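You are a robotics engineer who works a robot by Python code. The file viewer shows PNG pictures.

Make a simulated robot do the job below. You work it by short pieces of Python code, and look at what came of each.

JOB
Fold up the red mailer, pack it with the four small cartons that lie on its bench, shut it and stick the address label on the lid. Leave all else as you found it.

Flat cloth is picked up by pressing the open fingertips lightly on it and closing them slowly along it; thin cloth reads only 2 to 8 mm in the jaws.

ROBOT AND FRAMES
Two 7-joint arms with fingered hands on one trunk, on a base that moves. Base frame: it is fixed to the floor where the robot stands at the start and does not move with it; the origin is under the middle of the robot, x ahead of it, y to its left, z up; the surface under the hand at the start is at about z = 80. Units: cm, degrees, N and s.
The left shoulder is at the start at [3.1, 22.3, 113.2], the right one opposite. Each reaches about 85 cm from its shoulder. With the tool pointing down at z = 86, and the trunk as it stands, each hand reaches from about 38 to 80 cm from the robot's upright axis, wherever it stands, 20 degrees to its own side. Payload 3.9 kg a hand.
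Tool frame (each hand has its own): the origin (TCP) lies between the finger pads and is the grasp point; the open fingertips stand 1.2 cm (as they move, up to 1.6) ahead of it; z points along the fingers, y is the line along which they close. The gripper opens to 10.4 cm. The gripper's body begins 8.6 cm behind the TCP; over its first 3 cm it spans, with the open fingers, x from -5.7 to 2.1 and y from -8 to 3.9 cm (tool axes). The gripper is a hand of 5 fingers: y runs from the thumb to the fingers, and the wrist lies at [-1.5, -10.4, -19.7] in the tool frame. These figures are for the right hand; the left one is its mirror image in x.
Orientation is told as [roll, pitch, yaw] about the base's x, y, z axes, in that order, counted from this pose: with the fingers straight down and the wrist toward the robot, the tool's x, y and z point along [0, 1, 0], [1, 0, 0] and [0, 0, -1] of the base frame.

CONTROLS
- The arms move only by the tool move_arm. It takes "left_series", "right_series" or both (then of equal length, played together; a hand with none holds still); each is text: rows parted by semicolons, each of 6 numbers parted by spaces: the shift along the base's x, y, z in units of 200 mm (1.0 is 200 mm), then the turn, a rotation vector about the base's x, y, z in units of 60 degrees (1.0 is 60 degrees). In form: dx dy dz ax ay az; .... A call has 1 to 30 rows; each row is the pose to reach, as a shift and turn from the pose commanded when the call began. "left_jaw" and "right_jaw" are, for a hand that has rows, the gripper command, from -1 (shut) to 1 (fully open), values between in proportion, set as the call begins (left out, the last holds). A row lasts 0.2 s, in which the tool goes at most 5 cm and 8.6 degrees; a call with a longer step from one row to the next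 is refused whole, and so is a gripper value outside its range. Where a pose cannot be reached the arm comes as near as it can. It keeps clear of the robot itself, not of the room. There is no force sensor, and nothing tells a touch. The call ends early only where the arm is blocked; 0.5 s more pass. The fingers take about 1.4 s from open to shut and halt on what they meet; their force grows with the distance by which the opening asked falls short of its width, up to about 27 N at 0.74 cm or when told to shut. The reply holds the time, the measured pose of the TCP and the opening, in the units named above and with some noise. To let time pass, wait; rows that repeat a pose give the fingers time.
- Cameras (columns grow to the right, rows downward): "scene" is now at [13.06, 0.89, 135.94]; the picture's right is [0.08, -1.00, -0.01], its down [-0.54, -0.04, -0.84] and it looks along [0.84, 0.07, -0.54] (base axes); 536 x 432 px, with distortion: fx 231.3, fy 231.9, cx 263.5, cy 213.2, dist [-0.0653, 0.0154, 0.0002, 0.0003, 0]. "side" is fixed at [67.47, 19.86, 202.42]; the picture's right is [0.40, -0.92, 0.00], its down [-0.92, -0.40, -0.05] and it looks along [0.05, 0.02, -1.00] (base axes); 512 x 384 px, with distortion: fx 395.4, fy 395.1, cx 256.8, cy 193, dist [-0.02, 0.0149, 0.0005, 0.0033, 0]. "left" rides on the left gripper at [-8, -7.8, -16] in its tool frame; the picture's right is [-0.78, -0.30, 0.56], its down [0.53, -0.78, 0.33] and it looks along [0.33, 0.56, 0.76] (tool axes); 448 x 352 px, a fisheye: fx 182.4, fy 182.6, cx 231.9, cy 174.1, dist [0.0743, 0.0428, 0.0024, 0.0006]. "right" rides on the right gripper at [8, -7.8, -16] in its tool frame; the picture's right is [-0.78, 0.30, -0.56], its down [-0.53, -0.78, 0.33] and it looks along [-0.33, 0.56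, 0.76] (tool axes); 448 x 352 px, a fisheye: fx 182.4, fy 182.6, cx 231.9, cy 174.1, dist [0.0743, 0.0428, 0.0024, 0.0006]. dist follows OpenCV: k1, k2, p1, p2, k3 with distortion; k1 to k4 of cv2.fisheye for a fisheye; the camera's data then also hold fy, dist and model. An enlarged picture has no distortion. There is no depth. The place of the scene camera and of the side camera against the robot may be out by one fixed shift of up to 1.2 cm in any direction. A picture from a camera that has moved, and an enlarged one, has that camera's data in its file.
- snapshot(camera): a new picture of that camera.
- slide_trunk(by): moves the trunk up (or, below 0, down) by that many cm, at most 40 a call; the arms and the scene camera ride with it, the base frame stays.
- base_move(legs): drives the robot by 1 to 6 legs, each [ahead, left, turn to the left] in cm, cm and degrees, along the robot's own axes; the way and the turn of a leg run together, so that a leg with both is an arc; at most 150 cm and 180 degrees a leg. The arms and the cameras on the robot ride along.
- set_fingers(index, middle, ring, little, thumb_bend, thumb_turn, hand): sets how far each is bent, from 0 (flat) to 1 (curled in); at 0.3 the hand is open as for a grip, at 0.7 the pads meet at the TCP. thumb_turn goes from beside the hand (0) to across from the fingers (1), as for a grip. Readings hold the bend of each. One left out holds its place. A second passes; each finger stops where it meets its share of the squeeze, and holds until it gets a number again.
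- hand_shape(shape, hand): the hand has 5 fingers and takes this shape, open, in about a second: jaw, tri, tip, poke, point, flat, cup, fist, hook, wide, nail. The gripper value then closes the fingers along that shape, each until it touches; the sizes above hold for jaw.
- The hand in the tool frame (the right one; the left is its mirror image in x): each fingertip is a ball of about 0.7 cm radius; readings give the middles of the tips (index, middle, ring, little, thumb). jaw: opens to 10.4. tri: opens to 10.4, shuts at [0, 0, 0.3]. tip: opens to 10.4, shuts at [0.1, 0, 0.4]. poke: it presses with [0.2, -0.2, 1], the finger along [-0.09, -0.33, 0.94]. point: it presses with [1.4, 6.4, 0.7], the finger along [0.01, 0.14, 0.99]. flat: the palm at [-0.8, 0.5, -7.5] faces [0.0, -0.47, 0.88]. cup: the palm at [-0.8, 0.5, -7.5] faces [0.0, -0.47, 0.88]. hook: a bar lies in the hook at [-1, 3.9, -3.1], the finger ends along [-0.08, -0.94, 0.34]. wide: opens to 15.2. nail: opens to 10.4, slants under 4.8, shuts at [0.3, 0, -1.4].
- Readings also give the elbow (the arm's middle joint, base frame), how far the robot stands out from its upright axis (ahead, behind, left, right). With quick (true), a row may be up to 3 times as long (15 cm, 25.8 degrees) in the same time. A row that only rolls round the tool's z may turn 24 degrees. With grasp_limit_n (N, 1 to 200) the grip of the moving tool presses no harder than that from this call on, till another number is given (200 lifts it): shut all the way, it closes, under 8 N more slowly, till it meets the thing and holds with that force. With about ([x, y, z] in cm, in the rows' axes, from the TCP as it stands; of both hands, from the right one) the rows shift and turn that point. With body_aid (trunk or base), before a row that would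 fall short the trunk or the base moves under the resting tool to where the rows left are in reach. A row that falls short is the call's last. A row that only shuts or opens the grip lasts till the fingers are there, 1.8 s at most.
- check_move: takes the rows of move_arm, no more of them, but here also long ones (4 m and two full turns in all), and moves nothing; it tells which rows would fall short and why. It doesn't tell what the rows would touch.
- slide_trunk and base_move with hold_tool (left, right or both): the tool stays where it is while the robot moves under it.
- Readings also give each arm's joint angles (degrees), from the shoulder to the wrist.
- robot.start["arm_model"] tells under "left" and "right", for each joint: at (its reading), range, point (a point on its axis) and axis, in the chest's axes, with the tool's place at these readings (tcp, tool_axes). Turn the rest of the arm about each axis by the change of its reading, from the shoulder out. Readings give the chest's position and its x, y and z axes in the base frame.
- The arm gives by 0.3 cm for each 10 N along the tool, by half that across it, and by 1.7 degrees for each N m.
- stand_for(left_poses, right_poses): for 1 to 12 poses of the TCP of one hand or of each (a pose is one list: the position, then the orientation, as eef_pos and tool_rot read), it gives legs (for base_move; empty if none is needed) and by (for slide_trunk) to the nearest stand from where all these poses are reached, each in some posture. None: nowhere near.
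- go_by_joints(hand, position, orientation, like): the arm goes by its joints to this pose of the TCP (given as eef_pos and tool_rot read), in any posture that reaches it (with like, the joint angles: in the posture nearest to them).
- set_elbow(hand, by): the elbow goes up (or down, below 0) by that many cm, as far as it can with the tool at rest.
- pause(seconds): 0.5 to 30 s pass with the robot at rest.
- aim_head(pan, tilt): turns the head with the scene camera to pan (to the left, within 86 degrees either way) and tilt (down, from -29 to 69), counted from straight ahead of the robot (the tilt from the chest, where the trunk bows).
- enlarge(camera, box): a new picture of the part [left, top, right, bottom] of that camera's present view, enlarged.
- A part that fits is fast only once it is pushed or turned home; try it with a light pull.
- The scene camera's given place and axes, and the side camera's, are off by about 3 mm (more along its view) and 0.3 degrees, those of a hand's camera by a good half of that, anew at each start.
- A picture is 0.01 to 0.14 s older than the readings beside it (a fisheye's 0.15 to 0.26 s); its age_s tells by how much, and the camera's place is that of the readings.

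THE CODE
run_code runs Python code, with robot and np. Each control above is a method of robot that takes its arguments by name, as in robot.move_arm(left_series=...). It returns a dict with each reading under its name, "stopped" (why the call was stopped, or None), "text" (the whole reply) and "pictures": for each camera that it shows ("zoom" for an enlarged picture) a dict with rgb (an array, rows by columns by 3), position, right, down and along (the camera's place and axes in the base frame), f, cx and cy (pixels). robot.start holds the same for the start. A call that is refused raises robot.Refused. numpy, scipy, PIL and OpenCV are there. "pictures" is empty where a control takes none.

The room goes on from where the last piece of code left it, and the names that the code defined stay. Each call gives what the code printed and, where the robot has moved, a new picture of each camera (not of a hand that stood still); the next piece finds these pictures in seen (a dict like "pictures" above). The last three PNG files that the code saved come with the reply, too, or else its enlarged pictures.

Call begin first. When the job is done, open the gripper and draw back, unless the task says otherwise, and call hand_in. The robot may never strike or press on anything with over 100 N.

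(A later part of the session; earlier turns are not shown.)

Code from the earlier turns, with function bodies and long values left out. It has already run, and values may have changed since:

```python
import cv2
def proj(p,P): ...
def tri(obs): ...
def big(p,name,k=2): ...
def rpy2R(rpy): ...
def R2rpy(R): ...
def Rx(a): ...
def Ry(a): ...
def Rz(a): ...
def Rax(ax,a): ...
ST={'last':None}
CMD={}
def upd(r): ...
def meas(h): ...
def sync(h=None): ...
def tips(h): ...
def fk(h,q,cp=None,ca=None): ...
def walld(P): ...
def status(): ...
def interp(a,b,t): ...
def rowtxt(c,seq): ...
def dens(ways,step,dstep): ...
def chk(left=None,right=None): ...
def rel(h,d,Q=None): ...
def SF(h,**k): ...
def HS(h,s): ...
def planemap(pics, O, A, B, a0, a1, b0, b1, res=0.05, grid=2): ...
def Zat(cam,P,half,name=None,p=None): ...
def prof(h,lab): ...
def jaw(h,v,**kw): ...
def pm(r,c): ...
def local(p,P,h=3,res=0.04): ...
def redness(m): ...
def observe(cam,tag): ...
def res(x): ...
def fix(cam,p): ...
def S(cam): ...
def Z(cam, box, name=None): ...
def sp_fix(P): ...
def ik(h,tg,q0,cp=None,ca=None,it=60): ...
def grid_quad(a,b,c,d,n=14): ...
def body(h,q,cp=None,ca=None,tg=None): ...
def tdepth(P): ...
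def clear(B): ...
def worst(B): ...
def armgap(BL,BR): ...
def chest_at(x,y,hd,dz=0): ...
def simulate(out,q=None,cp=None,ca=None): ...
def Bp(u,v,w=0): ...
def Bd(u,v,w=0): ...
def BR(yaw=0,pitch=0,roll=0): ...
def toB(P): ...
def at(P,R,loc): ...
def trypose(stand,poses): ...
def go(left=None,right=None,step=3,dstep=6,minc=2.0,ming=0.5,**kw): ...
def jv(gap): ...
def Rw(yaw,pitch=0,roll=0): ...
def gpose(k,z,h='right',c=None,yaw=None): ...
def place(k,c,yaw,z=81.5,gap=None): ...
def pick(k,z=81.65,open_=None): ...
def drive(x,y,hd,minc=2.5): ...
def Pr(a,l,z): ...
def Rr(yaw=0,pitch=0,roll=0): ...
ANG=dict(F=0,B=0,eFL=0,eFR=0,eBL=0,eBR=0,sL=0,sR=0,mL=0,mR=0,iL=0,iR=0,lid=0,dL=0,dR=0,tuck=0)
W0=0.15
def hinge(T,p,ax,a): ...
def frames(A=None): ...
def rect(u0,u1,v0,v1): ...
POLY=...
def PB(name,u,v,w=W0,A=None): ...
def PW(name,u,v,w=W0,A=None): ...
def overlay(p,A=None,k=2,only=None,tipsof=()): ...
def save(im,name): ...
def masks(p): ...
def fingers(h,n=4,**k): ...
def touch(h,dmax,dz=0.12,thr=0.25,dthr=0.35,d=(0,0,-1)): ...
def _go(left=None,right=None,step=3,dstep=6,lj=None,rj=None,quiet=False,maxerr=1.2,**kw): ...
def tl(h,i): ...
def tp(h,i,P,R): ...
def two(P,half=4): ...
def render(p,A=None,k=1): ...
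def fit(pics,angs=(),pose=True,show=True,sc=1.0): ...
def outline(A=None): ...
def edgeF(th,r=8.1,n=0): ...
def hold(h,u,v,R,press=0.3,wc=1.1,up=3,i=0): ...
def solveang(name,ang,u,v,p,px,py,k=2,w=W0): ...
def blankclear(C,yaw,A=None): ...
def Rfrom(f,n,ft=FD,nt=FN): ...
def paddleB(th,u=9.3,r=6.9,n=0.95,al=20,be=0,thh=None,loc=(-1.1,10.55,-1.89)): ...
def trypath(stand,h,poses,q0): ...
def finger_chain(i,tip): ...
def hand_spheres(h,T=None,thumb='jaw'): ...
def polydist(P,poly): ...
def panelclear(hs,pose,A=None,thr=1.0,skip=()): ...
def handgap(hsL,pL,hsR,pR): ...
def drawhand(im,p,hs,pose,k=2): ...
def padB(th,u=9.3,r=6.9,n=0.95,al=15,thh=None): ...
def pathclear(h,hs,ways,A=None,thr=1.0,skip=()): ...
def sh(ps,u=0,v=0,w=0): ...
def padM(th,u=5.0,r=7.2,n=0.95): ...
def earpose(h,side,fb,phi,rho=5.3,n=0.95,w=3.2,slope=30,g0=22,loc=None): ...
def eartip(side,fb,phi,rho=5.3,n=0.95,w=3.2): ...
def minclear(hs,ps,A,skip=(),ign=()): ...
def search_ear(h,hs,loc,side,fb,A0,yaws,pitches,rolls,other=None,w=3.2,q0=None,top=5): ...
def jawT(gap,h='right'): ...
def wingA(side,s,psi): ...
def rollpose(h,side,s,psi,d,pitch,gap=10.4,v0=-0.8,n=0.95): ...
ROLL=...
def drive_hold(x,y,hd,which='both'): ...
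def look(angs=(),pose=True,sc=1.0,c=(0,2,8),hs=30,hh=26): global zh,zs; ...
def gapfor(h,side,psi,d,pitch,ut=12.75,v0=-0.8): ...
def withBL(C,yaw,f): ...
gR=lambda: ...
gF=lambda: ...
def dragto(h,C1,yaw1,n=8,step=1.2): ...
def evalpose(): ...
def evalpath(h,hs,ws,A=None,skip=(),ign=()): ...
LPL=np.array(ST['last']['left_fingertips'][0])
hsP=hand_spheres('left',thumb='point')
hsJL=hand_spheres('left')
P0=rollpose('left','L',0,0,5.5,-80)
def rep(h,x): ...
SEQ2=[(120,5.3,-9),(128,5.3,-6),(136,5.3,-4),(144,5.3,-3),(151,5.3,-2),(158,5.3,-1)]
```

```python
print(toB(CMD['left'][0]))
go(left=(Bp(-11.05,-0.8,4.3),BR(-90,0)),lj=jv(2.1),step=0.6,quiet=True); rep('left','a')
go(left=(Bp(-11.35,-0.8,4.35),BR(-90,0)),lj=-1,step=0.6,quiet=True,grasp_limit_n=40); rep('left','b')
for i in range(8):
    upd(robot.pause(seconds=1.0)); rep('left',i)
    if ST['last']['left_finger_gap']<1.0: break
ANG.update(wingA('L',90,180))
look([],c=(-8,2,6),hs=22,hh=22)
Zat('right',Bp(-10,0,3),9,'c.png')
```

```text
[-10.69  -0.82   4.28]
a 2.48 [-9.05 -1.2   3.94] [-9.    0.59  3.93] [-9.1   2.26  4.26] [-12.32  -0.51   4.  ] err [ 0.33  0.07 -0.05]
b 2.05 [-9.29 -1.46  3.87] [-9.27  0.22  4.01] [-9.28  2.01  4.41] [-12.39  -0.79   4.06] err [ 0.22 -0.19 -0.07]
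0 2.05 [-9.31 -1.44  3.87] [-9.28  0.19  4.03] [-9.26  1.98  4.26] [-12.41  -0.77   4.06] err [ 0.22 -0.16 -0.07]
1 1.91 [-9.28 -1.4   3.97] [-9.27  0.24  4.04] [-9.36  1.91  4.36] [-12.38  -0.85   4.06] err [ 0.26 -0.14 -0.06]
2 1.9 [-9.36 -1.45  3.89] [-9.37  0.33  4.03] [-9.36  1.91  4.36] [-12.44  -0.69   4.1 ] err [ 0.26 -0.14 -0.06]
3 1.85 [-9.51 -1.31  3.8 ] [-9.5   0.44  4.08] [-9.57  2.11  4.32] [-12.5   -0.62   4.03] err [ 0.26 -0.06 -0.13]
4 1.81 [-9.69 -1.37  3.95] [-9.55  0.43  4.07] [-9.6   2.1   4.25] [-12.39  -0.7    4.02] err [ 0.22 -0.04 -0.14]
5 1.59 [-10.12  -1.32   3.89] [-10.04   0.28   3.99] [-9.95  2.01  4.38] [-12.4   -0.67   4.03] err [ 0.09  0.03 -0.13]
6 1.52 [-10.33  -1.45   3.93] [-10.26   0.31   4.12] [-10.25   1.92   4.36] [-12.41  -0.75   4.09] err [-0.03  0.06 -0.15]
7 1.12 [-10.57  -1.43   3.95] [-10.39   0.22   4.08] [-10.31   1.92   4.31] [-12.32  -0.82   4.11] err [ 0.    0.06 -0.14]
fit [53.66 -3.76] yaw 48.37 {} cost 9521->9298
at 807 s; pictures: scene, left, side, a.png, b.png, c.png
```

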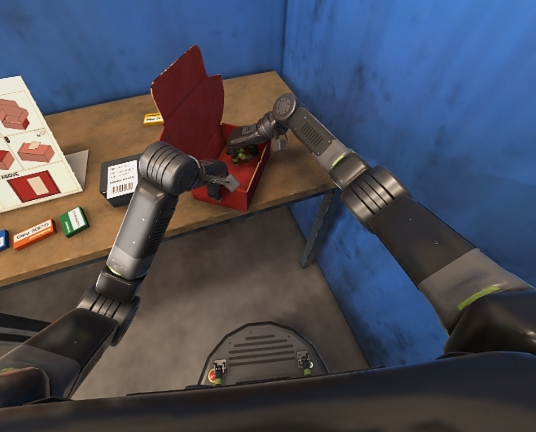

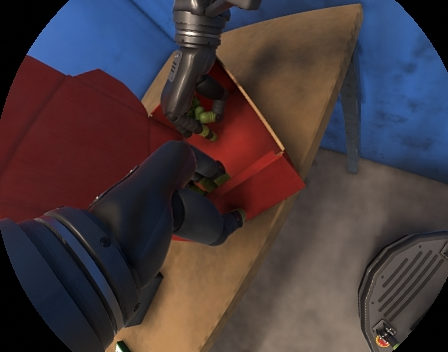

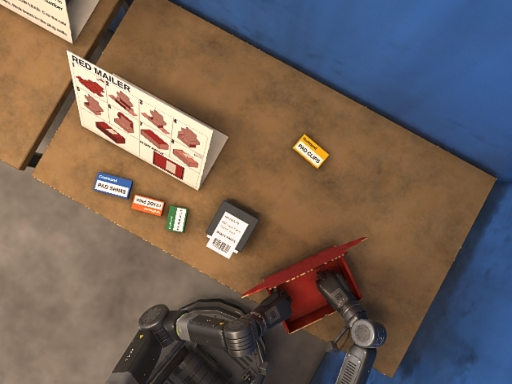

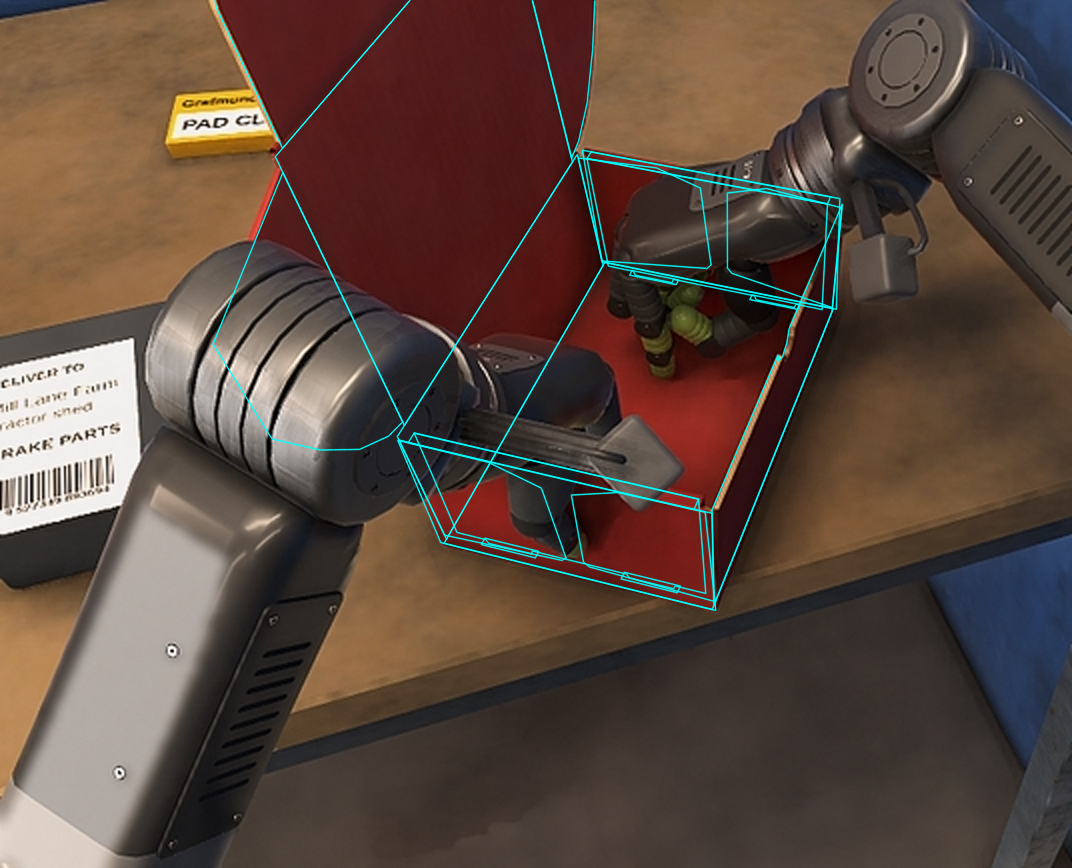

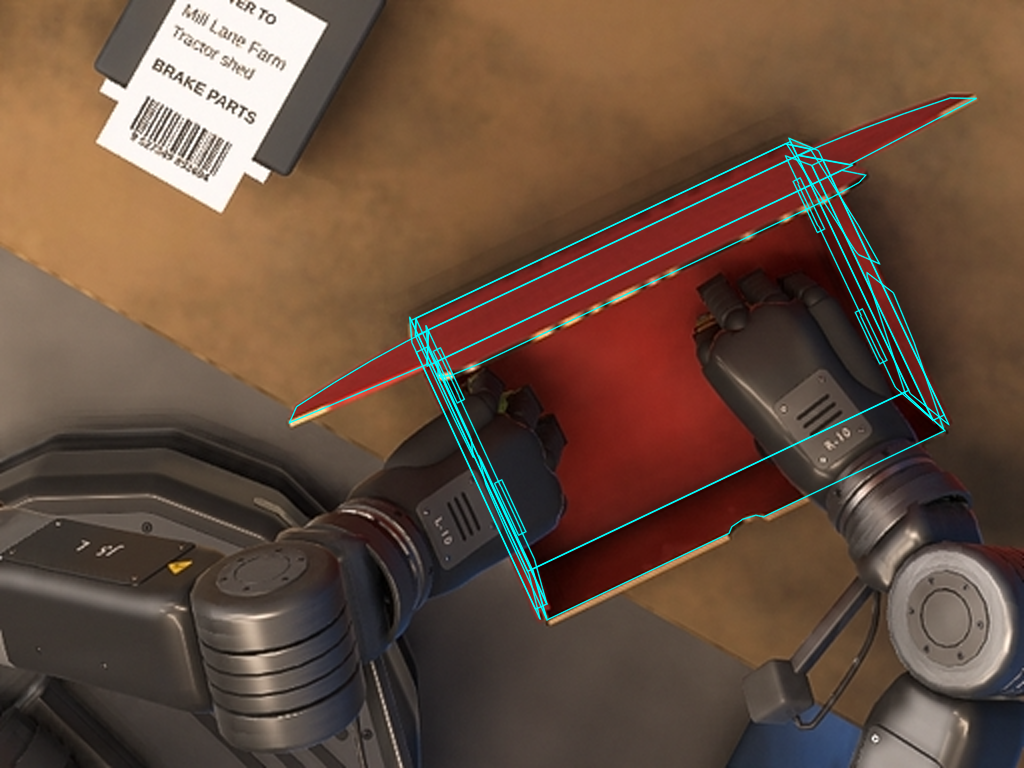

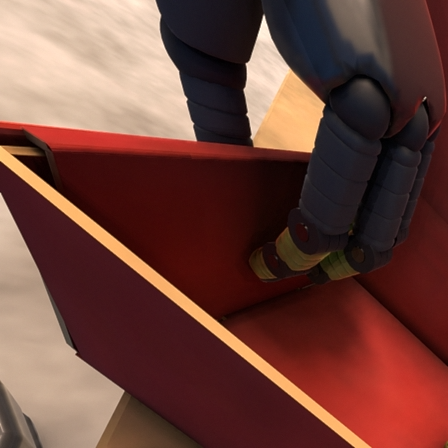

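```python
for i in range(3):
    upd(robot.pause(seconds=1.0)); rep('left',i)
Zat('right',Bp(-11,1,1),5,'a.png')
jaw('left',jv(3.4),grasp_limit_n=27); upd(robot.pause(seconds=1.0)); rep('left','open')
go(left=[rel('left',(0,0,3)),rel('left',(0,0,8))],step=2,quiet=True)
Zat('right',Bp(-11,1,1),5,'b.png')
Zat('right',Bp(-10,0,4),10,'c.png')
```

```text
0 1.0 [-10.49  -1.55   4.02] [-10.45   0.18   4.1 ] [-10.46   1.91   4.45] [-12.38  -0.85   4.13] err [ 0.    0.07 -0.12]
1 0.99 [-10.48  -1.49   3.93] [-10.44   0.19   4.11] [-10.45   1.92   4.47] [-12.37  -0.85   4.14] err [ 0.01  0.07 -0.11]
2 1.0 [-10.48  -1.5    3.93] [-10.44   0.18   4.11] [-10.44   1.91   4.46] [-12.3   -0.72   4.09] err [ 0.01  0.06 -0.11]
open 3.39 [-8.8  -1.43  3.86] [-8.78  0.34  3.95] [-8.85  1.95  4.32] [-13.73  -0.77   4.  ] err [ 0.18 -0.07 -0.03]
at 815 s; pictures: scene, left, side, a.png, b.png, c.png
```

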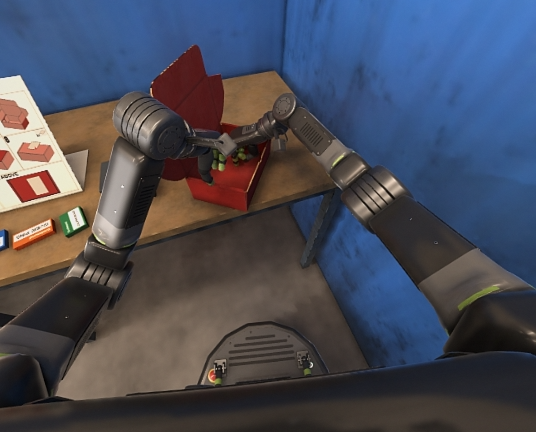

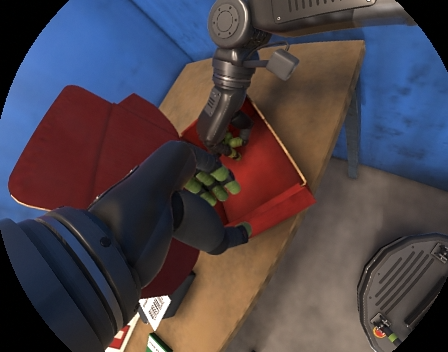

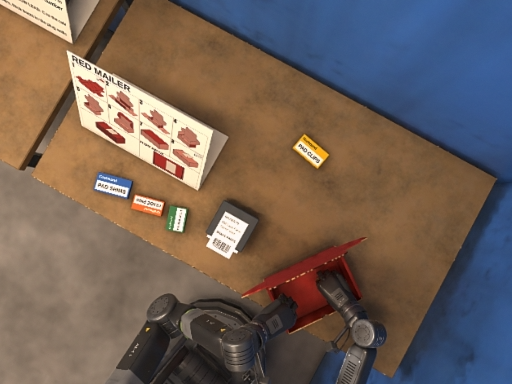

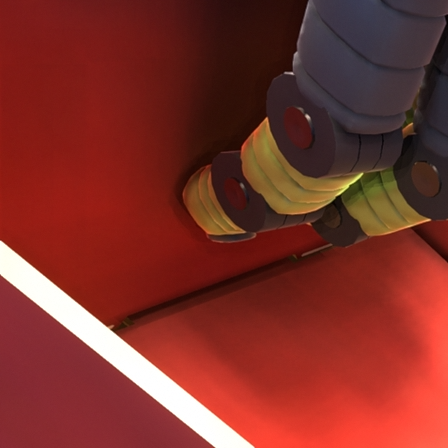

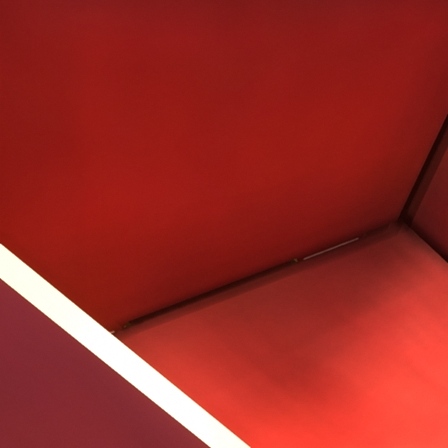

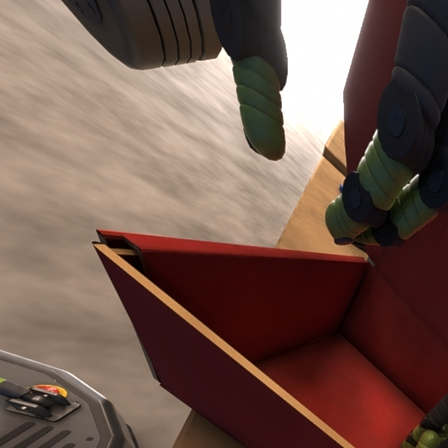

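```python
z=Zat('right',Bp(-11.1,4,0.4),2.6); save(big(z['rgb'],2) if False else cv2.resize(z['rgb'],None,fx=2,fy=2,interpolation=cv2.INTER_CUBIC),'a.png')
save(overlay(z),'b.png')
print(POLY['iL'],[k for k in outline()], outline()['slotL0'] if 'slotL0' in outline() else '')
```

```text
[(-20.65, -7.3), (-28.5, -7.1), (-28.5, -5.4), (-28.8, -5.3), (-28.8, -2.8), (-28.5, -2.7), (-28.5, 2.7), (-28.8, 2.8), (-28.8, 5.3), (-28.5, 5.4), (-28.5, 7.1), (-20.65, 7.3)] ['base', 'F', 'B', 'lid', 'tuck', 'eFL', 'eBL', 'sL', 'mL', 'iL', 'dL', 'eFR', 'eBR', 'sR', 'mR', 'iR', 'dR', 'slot0', 'slot1', 'slot2', 'slot3']
at 815 s; pictures: a.png, b.png
```

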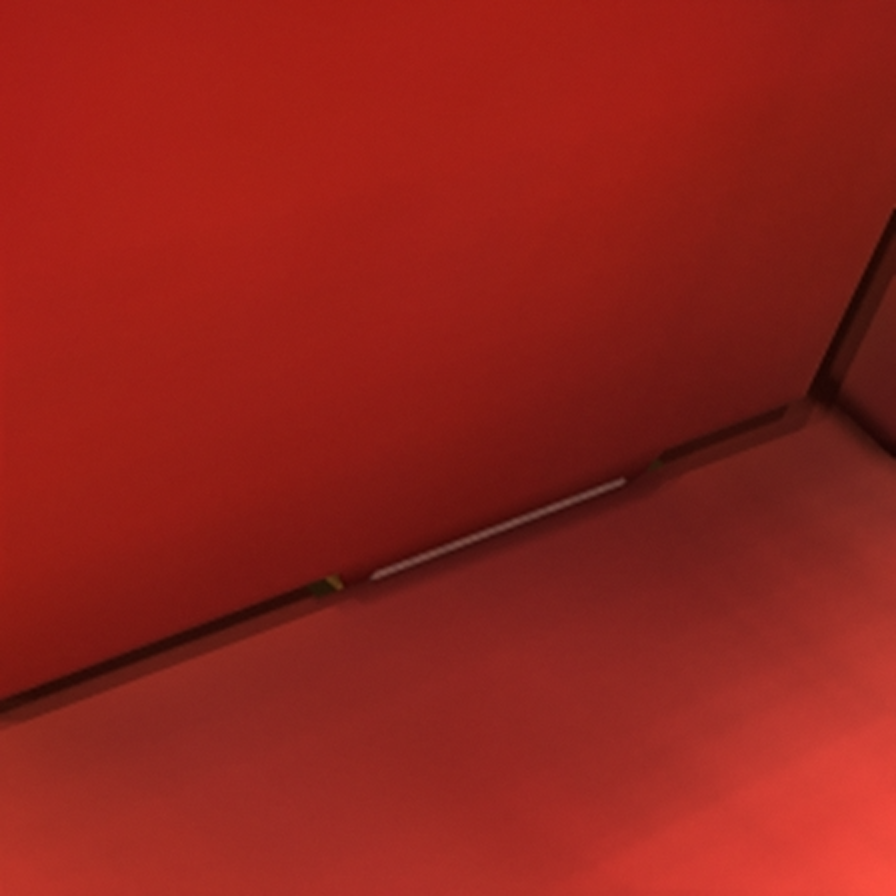

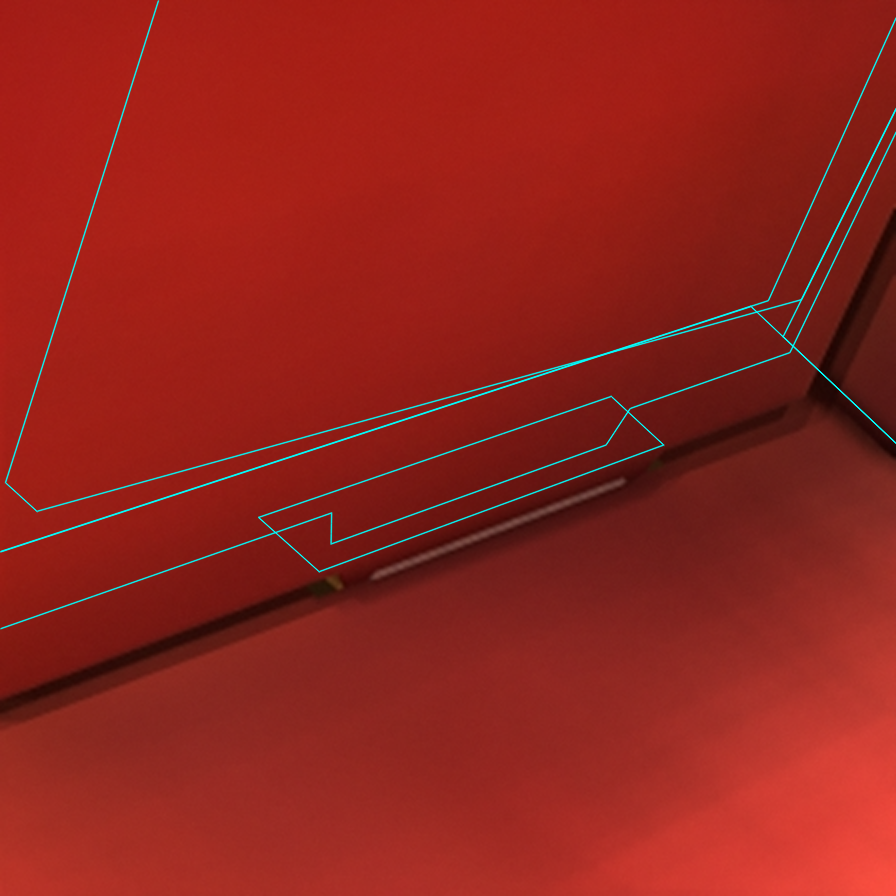

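```python
print(POLY['dL'],POLY['tuck'],POLY['lid'],W0)
CMD['left']=meas('left'); status()
PRh=meas('right'); hsR=hand_spheres('right',thumb='poke')
def flaptip(side,beta,s=5.6,dv=7.6,n=0.95,A=None):
    sg=1 if side=='R' else -1
    return PW('d'+side,sg*(10.75+s),15.75+dv,W0-n,dict(A or {},**{'d'+side:beta}))
def search_flap(h,hs,loc,side,yaws,pitches,rolls,other,q0,top=6):
    out=[]
    for yw in yaws:
      for pt in pitches:
        for rl in rolls:
          R=BR(yw,pt,rl); m=(9,)
          for b in (0,30,60,90,122):
            m=min(m,minclear(hs,at(flaptip(side,b),R,loc),{'d'+side:b},skip=('indextip','index2')))
            if m[0]<0.2: break
          if m[0]>=0.2: out.append((m,yw,pt,rl))
    out.sort(key=lambda x:-x[0][0]); n=0
    for m,yw,pt,rl in out[:40]:
        R=BR(yw,pt,rl); q=q0; W=(99,); E=0; g=(99,); qs=[]
        for b in (0,60,122):
            ps=at(flaptip(side,b),R,loc); q,e=ik(h,ps,q,it=100); E=max(E,e); W=min(W,worst(body(h,q))); qs.append(q)
            g=min(g,handgap(other[0],other[1],hs,ps))
        if E<0.3 and g[0]>1.5 and W[0]>2.5:
            print(m,(yw,pt,rl),np.round(qs[0]).astype(int),np.round(q).astype(int),W,g); n+=1
            if n>=top: break
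for b in (0,60,122): print(toB(flaptip('L',b)))
search_flap('left',hsP,LPL,'L',[-70,-85,-100,-115,-130],[-25,-40,-55,-70],[-30,-15,0,15],(hsR,PRh),[10,15,-20,125,10,-50,10],top=12)
```

```text
[(-10.75, 16.0), (-12, 16.3), (-14, 17.5), (-16, 19.6), (-17.9, 22.3), (-17.9, 27.5), (-10.75, 29.95)] [(-10.2, 30.65), (10.2, 30.65), (10.2, 36.2), (9.6, 37.55), (8.2, 38.15), (-8.2, 38.15), (-9.6, 37.55), (-10.2, 36.2)] [(-10.75, 15.75), (10.75, 15.75), (10.75, 30.65), (-10.75, 30.65)] 0.15
left pos [44.49  3.07 92.4 ] rpy [  0.1  -0.1 -41.6] gap 3.39 q [  46   13  -30  116   27 -106   22] elb [31. 31. 90.] err [0. 0. 0.] 0.0deg
right pos [56.37 -6.1  81.23] rpy [ -0.3 -12.4  60.7] gap 0.00 q [ 67   3 -44  39  83 -67 -66] elb [ 20. -20.  99.] err [ 0.14 -0.    0.7 ] 0.5deg
base [-3.3, 12.85, -19.9] chest [-3.71, 12.97, 112.96] t 815.0 stopped None
[-16.35   9.48  15.77]
[-14.37   4.17  16.1 ]
[-8.59  3.29 16.15]
(1.1, 'dL', 'ring1') (-85, -40, -30) [ -7  58  -1 123  96 -18 -18] [ 14  41 -17 121  58 -29  11] (8.3, 'disp', 'h2') (10.9, 'palm', 'indextip')
(0.9, 'dL', 'index1') (-70, -70, -30) [ -9  41 -12 115  30  20  15] [  4  26 -21 110  27  10   8] (5.0, 'table', 'wrist') (10.9, 'palm', 'indextip')
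(0.9, 'dL', 'index1') (-85, -70, -15) [ -8  45 -13 115  31  20  13] [  6  30 -22 111  27   9   6] (5.0, 'table', 'wrist') (10.9, 'palm', 'indextip')
(0.9, 'dL', 'index1') (-100, -70, 0) [ -7  49 -15 114  31  21  12] [  8  34 -24 111  27   9   5] (4.7, 'table', 'wrist') (10.9, 'palm', 'indextip')
(0.9, 'dL', 'index1') (-115, -70, 15) [ -5  51 -17 113  29  24  10] [ 10  37 -26 109  26  12   5] (4.1, 'table', 'wrist') (10.9, 'palm', 'indextip')
(0.8, 'dL', 'index1') (-70, -55, -30) [-13  40  -4 126  39  -3  15] [  2  21 -13 122  30 -17   9] (8.4, 'disp', 'h2') (10.9, 'palm', 'indextip')
(0.8, 'dL', 'index1') (-85, -25, -30) [  3  45   8 127  76 -54   8] [ 21  36 -12 123  57 -57  21] (9.7, 'disp', 'h2') (10.9, 'palm', 'indextip')
(0.8, 'dL', 'index1') (-85, -55, -15) [-12  48  -4 126  42  -3  11] [  4  28 -14 122  32 -19   5] (8.7, 'disp', 'h2') (10.9, 'palm', 'indextip')
(0.7, 'dL', 'index1') (-70, -25, -30) [  0  31  10 138  48 -62  25] [ 16  20 -10 132  29 -68  32] (11.0, 'disp', 'h2') (10.9, 'palm', 'indextip')
(0.7, 'dL', 'index1') (-70, -40, -30) [-11  36   5 134  45 -32  18] [  6  19  -9 129  26 -44  20] (9.8, 'disp', 'h2') (10.9, 'palm', 'indextip')
(0.7, 'dL', 'ring1') (-85, -55, -30) [ 10  72 -37 116  53  24  22] [ 20  51 -37 113  57   4   9] (6.1, 'disp', 'h1') (10.9, 'palm', 'indextip')
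(0.7, 'dL', 'ring1') (-100, -40, -15) [ -3  62  -2 121 101 -24 -29] [ 22  49 -23 119  66 -29   0] (9.0, 'disp', 'h2') (10.9, 'palm', 'indextip')
at 815 s; pictures: none, as the robot has not moved
```

```python
RD=BR(-78,-45,-25)
for b in (0,30,60,90,110,124): print(b,panelclear(hsP,at(flaptip('L',b,dv=7.2),RD,LPL),{'dL':b},thr=1.3,skip=('indextip','index2')))
hsJ3=hand_spheres('left')
w1=[(Bp(-15,-1,12.5),BR(-88,-15,0)),at(Bp(-17,1,14),BR(-85,-40,-10),LPL)]
print(evalpath('left',hsJ3,w1),panelclear(hsP,w1[-1],thr=3))
w2=[at(Bp(-21,5,14.5),BR(-82,-50,-20),LPL),at(Bp(-21,11.5,15),BR(-80,-50,-25),LPL),at(flaptip('L',0,dv=7.2,n=2.4),RD,LPL)]
print(evalpath('left',hsP,w1+w2))
print(chk(left=w1+w2+[at(flaptip('L',b,dv=7.2),RD,LPL) for b in (0,60,124)]))
```

```text
0 {'dL': (0.8, 'index1')}
30 {}
60 {}
90 {}
110 {}
124 {}
((2.2, 'dL', 'little2'), (10.1, 'table', 'elbow'), 0, (11.2, 'h2', 'cam'), array([ -8,  34, -11, 144,  14, -42,  25])) {}
((1.5, 'dL', 'indextip'), (8.3, 'disp', 'h2'), 0, (11.2, 'h2', 'cam'), array([-12,  57,  -3, 128,  34,  -9,  35]))
every row is in reach
left fingertips at the last pose, as now bent (base frame): [[48.2, 6.0, 92.5], [49.4, 7.0, 92.0], [50.4, 8.3, 91.8], [51.2, 10.0, 92.3], [45.6, 8.1, 89.0]]
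at 815 s; pictures: scene, side
```

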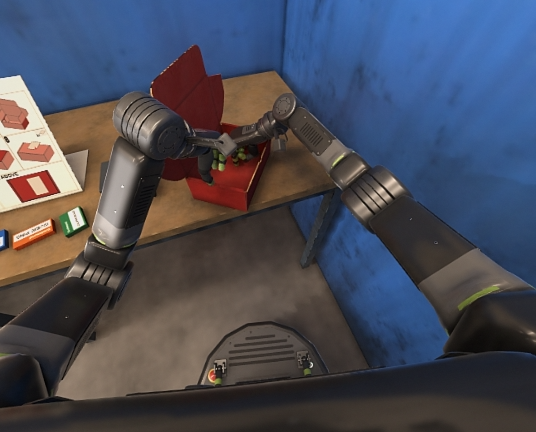

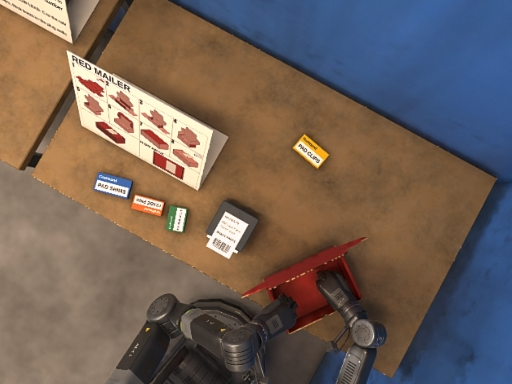

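```python
w1=[(Bp(-14,-1,12.3),BR(-88,-20,0)),at(Bp(-16.5,1,14),BR(-85,-52,-10),LPL)]
print(evalpath('left',hsJ3,w1))
go(left=w1,step=2,quiet=True)
HS('left','point'); CMD['left']=meas('left'); print(ST['last']['left_fingertips'])
go(left=w2[:2],step=2,quiet=True)
LPL=np.array(ST['last']['left_fingertips'][0]); hsP=hand_spheres('left',thumb='point'); print(ST['last']['left_fingertips'])
look(['B','lid'],c=(-8,4,14),hs=26,hh=24)
go(left=at(flaptip('L',0,dv=7.2,n=2.2),RD,LPL),step=1.5,quiet=True)
status(); print(toB(tips('left')))
look([],c=(-8,4,14),hs=26,hh=24)
```

```text
((2.0, 'dL', 'little1'), (10.0, 'table', 'elbow'), 0, (10.9, 'h2', 'cam'), array([-13,  32, -13, 136,   3, -20,  28]))
[[-1.42, 6.71, -0.18], [1.03, -0.79, -5.12], [2.56, -0.98, -5.55], [3.79, -1.11, -6.02], [-1.87, 3.42, -2.83]]
[[-1.44, 6.38, -0.01], [1.04, -0.67, -5.74], [2.57, -0.95, -6.27], [3.63, -1.05, -6.67], [-1.79, 3.08, -2.75]]
fit [53.75 -3.7 ] yaw 47.90 {'B': 86.5, 'lid': -0.1} cost 6585->5816
left pos [46.03 18.13 90.2 ] rpy [-24.8 -44.9 -29.3] gap 0.00 q [-11  57  -5 127  26  -9  43] elb [14. 59. 95.] err [ 0.07 -0.29 -0.13] 0.5deg
right pos [56.33 -6.09 81.22] rpy [ -0.2 -12.3  60.6] gap 0.00 q [ 67   3 -44  39  83 -67 -66] elb [ 20. -20.  99.] err [0.1  0.01 0.69] 0.4deg
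base [-3.29, 12.85, -19.9] chest [-3.74, 13.06, 113.01] t 822.6 stopped None
[[-16.09  10.65  15.14]
 [-24.86  13.43  13.11]
 [-25.3   14.98  12.8 ]
 [-25.56  16.08  12.67]
 [-20.37  10.53  14.67]]
fit [53.75 -3.7 ] yaw 47.86 {} cost 6056->6012
at 823 s; pictures: scene, left, side, a.png, b.png
```

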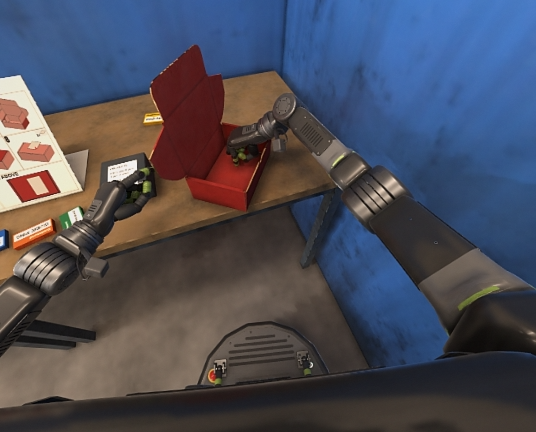

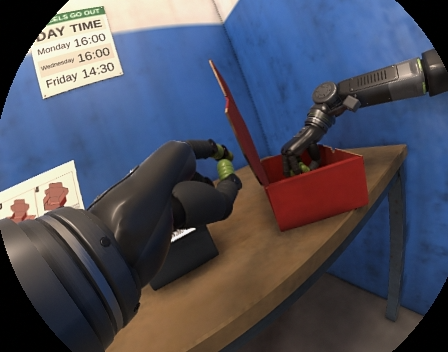

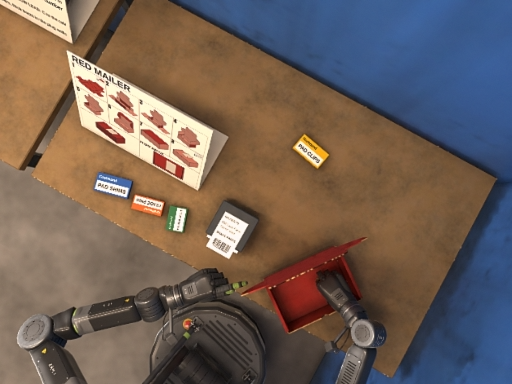

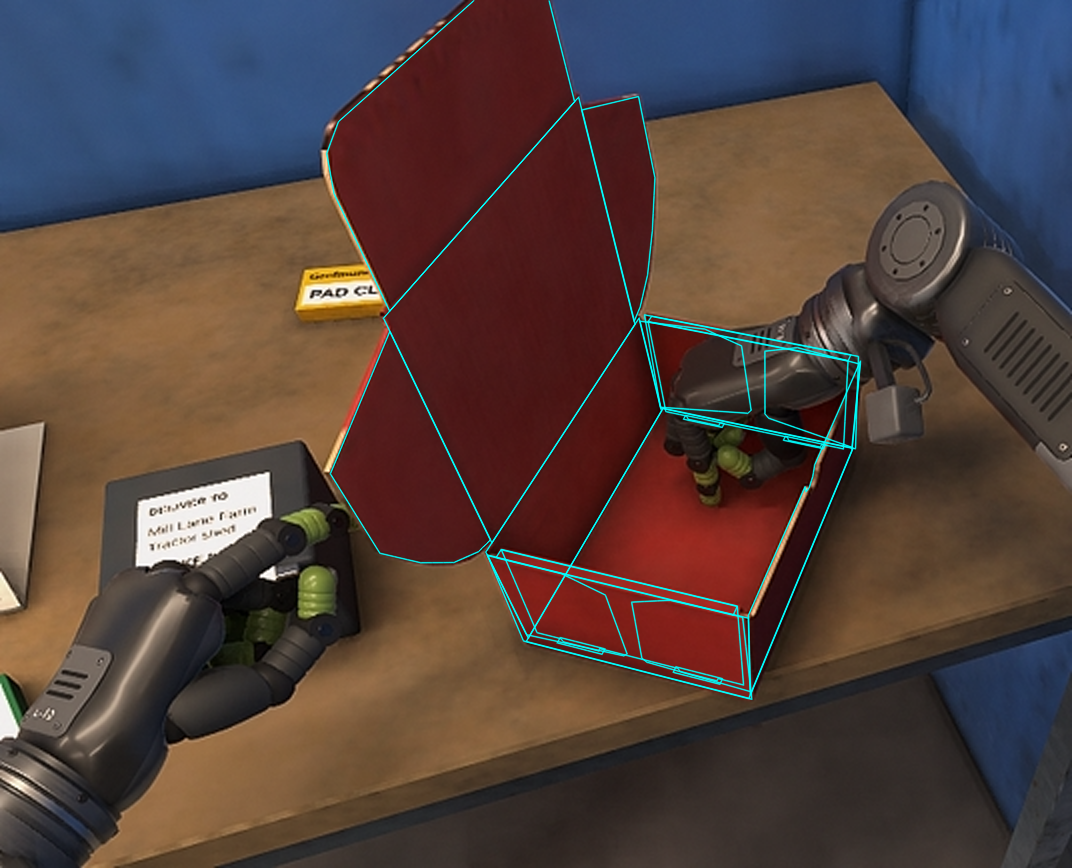

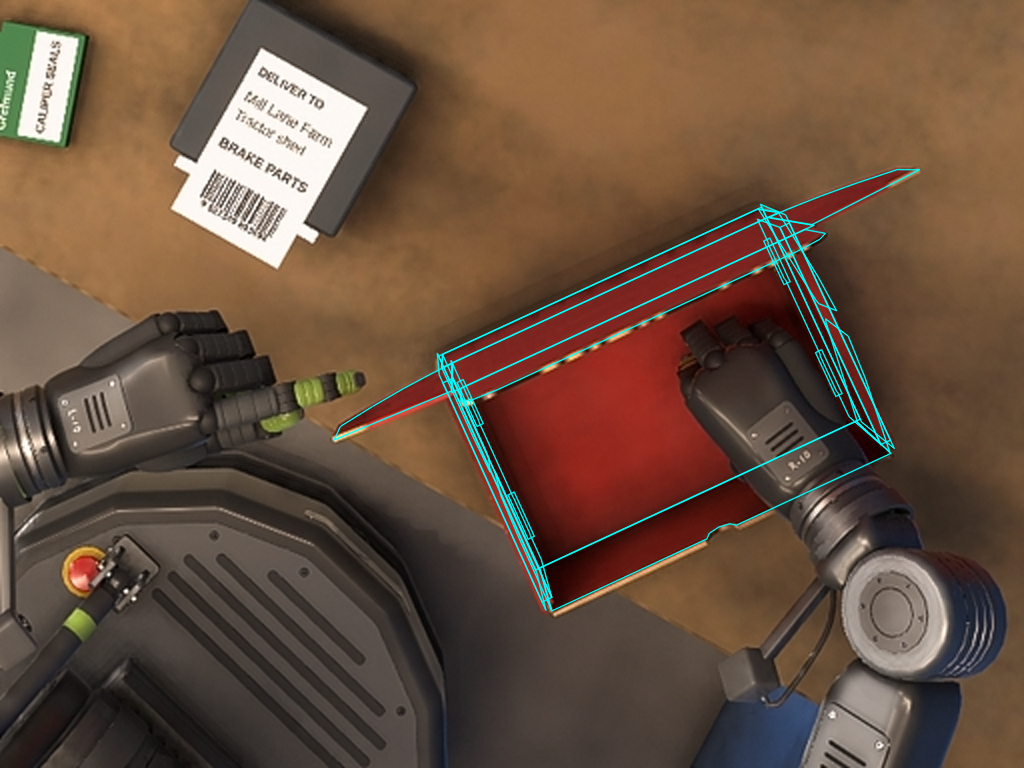

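```python
go(left=[at(flaptip('L',b,dv=7.3),RD,LPL) for b in (0,15,30,45)],step=0.8,quiet=True)
status(); print(toB(tips('left'))[0],ST['last']['left_fingertips'][0])
ANG['dL']=38
look(['lid','dL'],c=(-8,4,14),hs=26,hh=24)
```

```text
left pos [43.11 13.56 90.47] rpy [-25.2 -45.  -28.9] gap 0.00 q [ -7  46 -10 133  20 -20  40] elb [13. 56. 89.] err [ 0.09 -0.15 -0.31] 0.6deg
right pos [56.32 -6.08 81.22] rpy [ -0.2 -12.3  60.6] gap 0.00 q [ 67   3 -44  39  83 -67 -66] elb [ 20. -20.  99.] err [0.09 0.02 0.69] 0.4deg
base [-3.29, 12.85, -19.9] chest [-3.75, 13.09, 113.01] t 824.7 stopped None
[-15.38   5.37  15.25] [-1.36, 6.15, -0.04]
fit [53.56 -3.9 ] yaw 47.84 {'lid': 15.3, 'dL': 20.0} cost 24124->5885
at 825 s; pictures: scene, left, side, a.png, b.png
```

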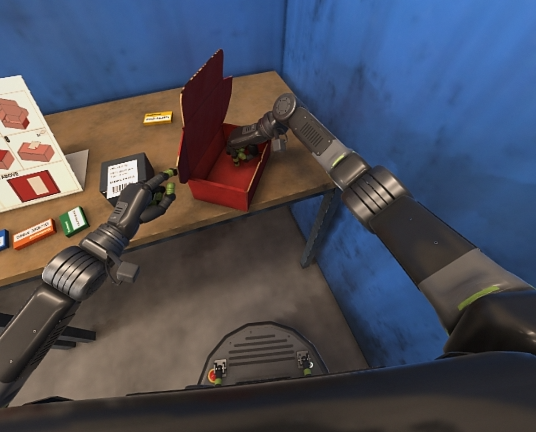

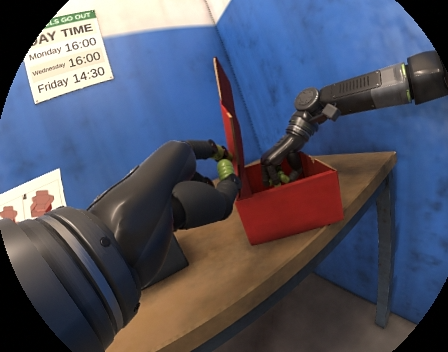

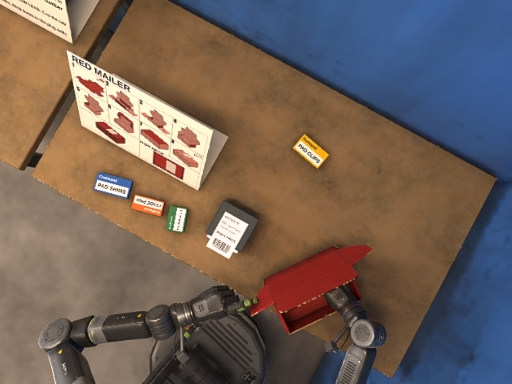

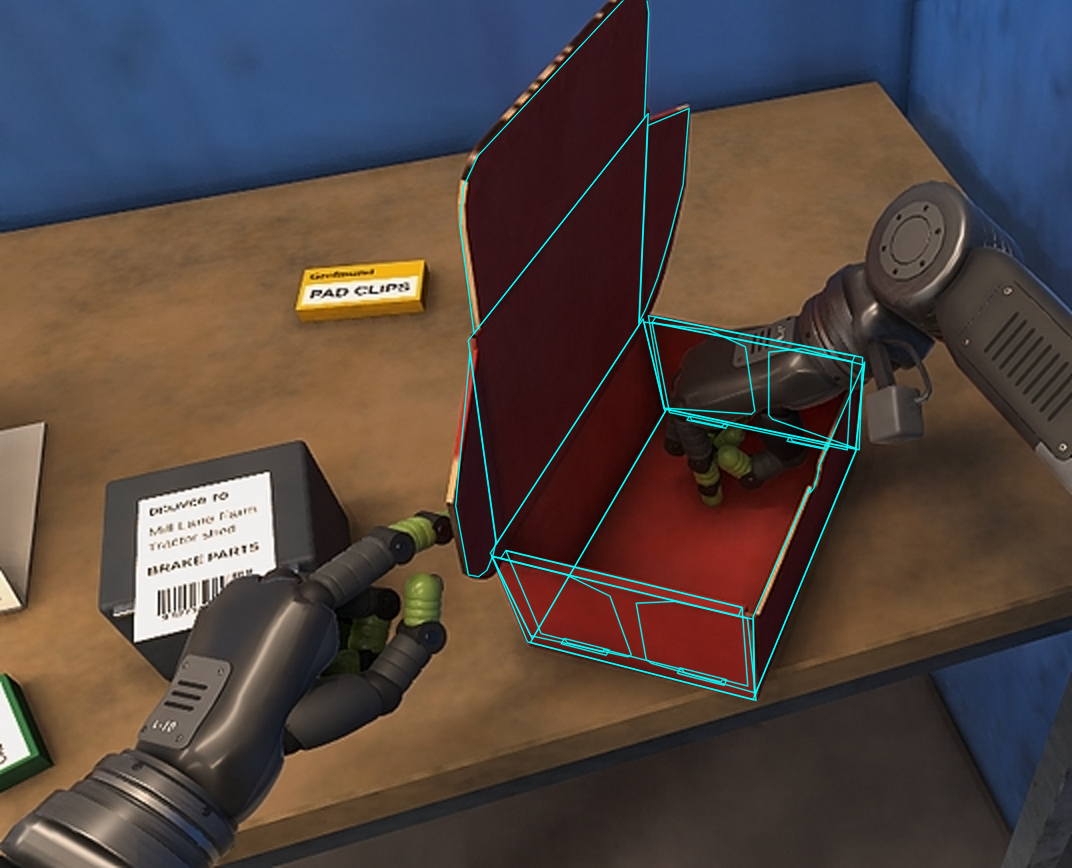

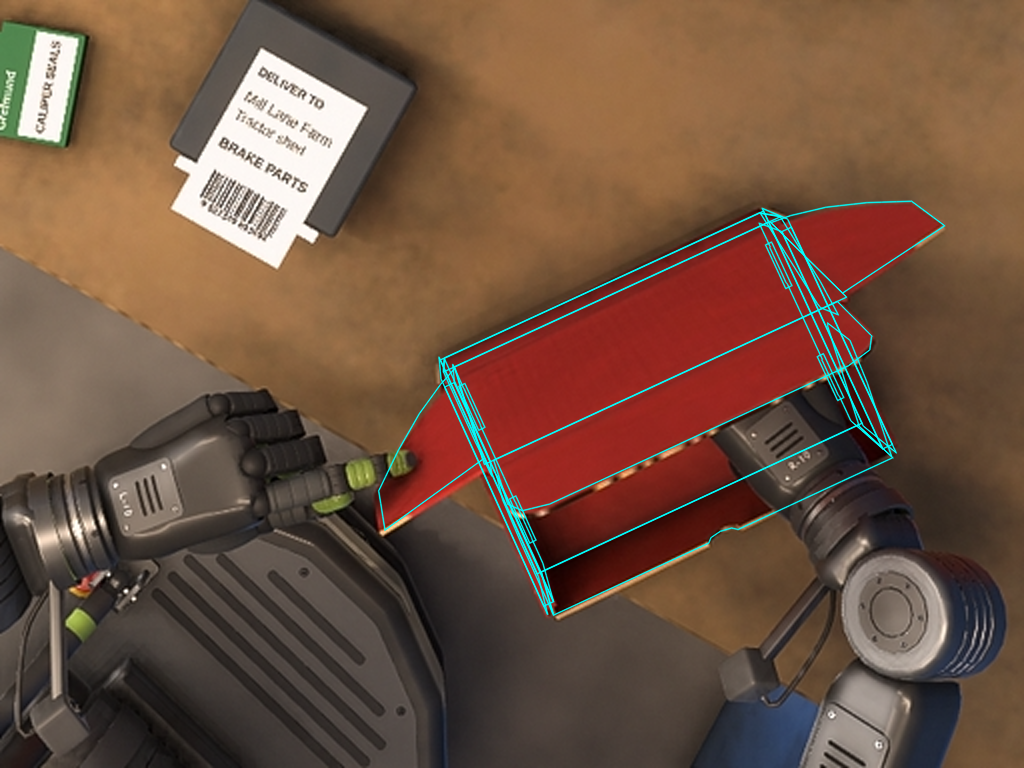

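```python
ANG['lid']=0
go(left=[at(flaptip('L',b,dv=7.3),RD,LPL) for b in (30,15,0)]+[at(flaptip('L',0,dv=7.3,n=2.0),RD,LPL)],step=1.2,quiet=True)
ANG['dL']=3; ANG['lid']=3
look(['lid','dL'],c=(-8,4,14),hs=26,hh=24)
LPL=np.array(ST['last']['left_fingertips'][0]); print(LPL,meas('left')[0]-CMD['left'][0], toB(tips('left'))[0], toB(flaptip('L',0,dv=7.3,n=2.0,A={'lid':0})))
L0=ANG['lid']; B0=ANG['dL']
```

```text
fit [53.64 -3.93] yaw 47.96 {'lid': 7.9, 'dL': 6.3} cost 12818->6134
[-1.43  6.15 -0.06] [ 0.07 -0.31 -0.23] [-16.32  10.42  15.02] [-16.35  10.59  15.4 ]
at 827 s; pictures: scene, left, side, a.png, b.png
```

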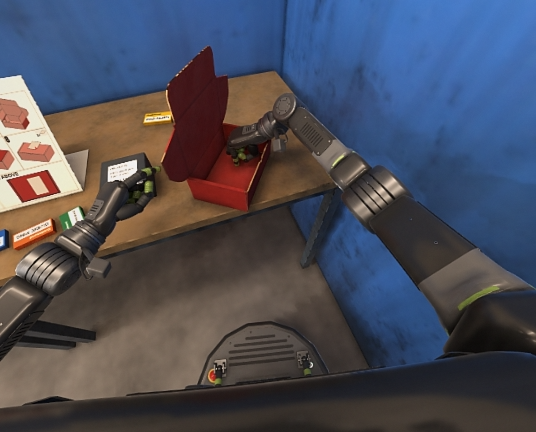

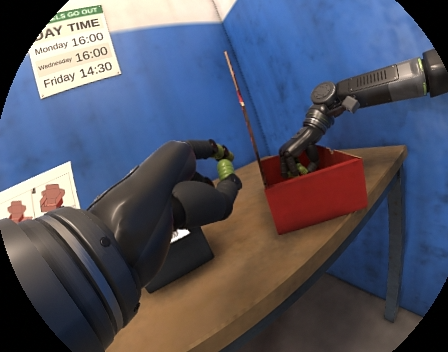

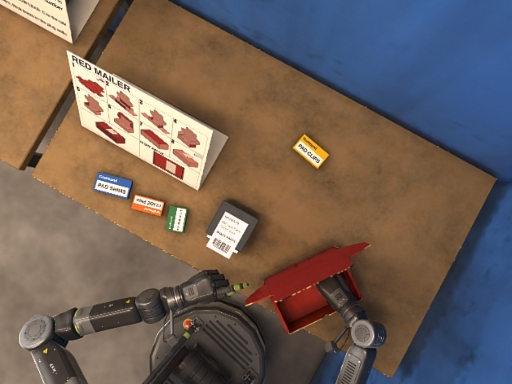

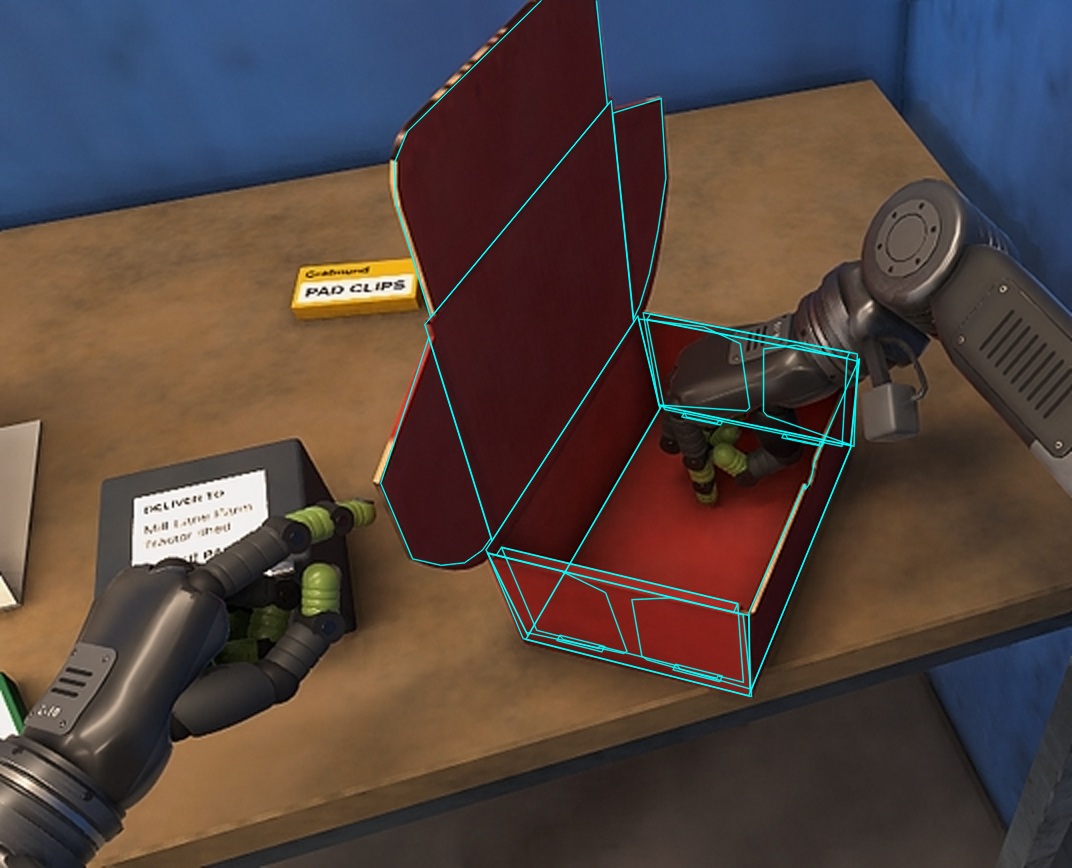

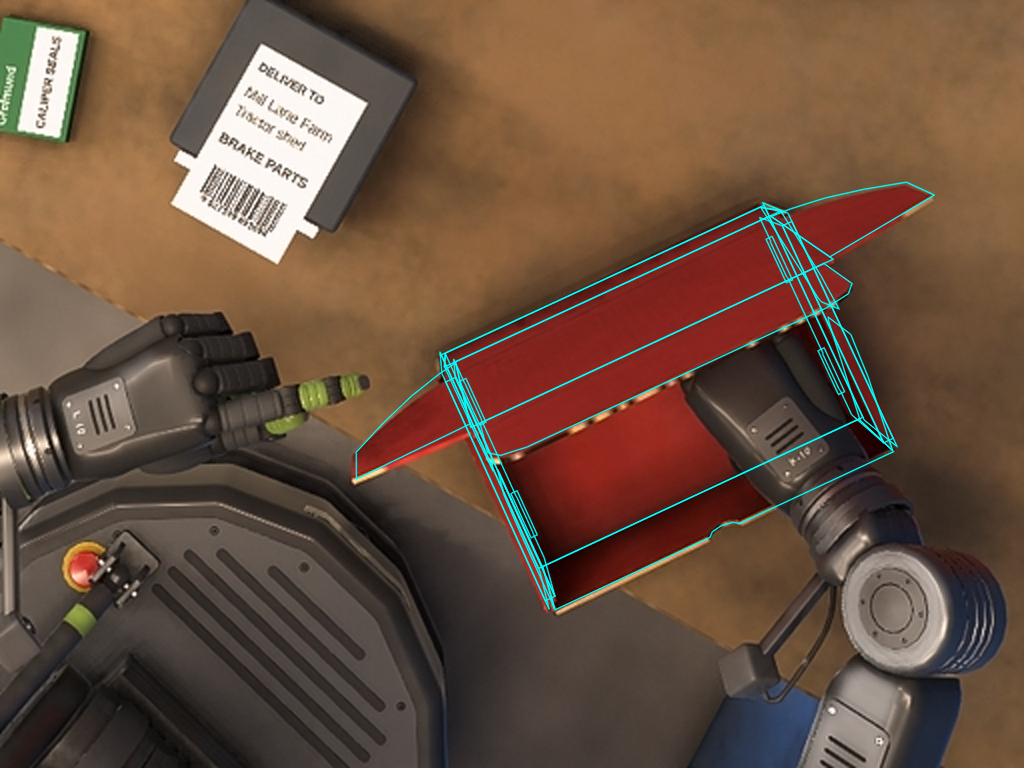

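```python
CMD['left']=meas('left')
def fl(side,b,l,R,loc,s=6.15,dv=7.0,n=0.95): return at(flaptip(side,b,s=s,dv=dv,n=n,A={'lid':l}),R,loc)
go(left=fl('L',6,8,RD,LPL,n=2.0),step=1.0,quiet=True)
go(left=[fl('L',b,l,RD,LPL) for b,l in [(6,8),(15,10.5),(25,13),(40,13.5),(55,11)]],step=0.7,quiet=True)
status(); print(toB(tips('left'))[0],ST['last']['left_fingertips'][0])
ANG['dL']=48; ANG['lid']=14
look(['lid','dL'],c=(-8,4,14),hs=26,hh=24)
def onpanel(h,name,i=0):
    T=frames()[name]; return (toB(tips(h)[i])-T[:3,3])@T[:3,:3]
print(onpanel('left','dL'))
```

```text
left pos [41.56 11.34 89.7 ] rpy [-25.1 -45.1 -29.5] gap 0.00 q [ -6  41 -13 134  17 -22  37] elb [12. 53. 88.] err [-0.01  0.1  -0.08] 0.1deg
right pos [56.32 -6.2  81.19] rpy [ -0.4 -12.2  60.6] gap 0.00 q [ 67   3 -44  39  83 -67 -66] elb [ 20. -20.  99.] err [ 0.09 -0.1   0.66] 0.5deg
base [-3.29, 12.85, -19.9] chest [-3.77, 13.08, 113.01] t 830.2 stopped None
[-15.14   2.86  14.52] [-1.43, 6.15, -0.06]
fit [53.59 -3.93] yaw 48.14 {'lid': 15.2, 'dL': 51.7} cost 7314->5984
[-16.45  22.97  -0.88]
at 830 s; pictures: scene, left, side, a.png, b.png
```

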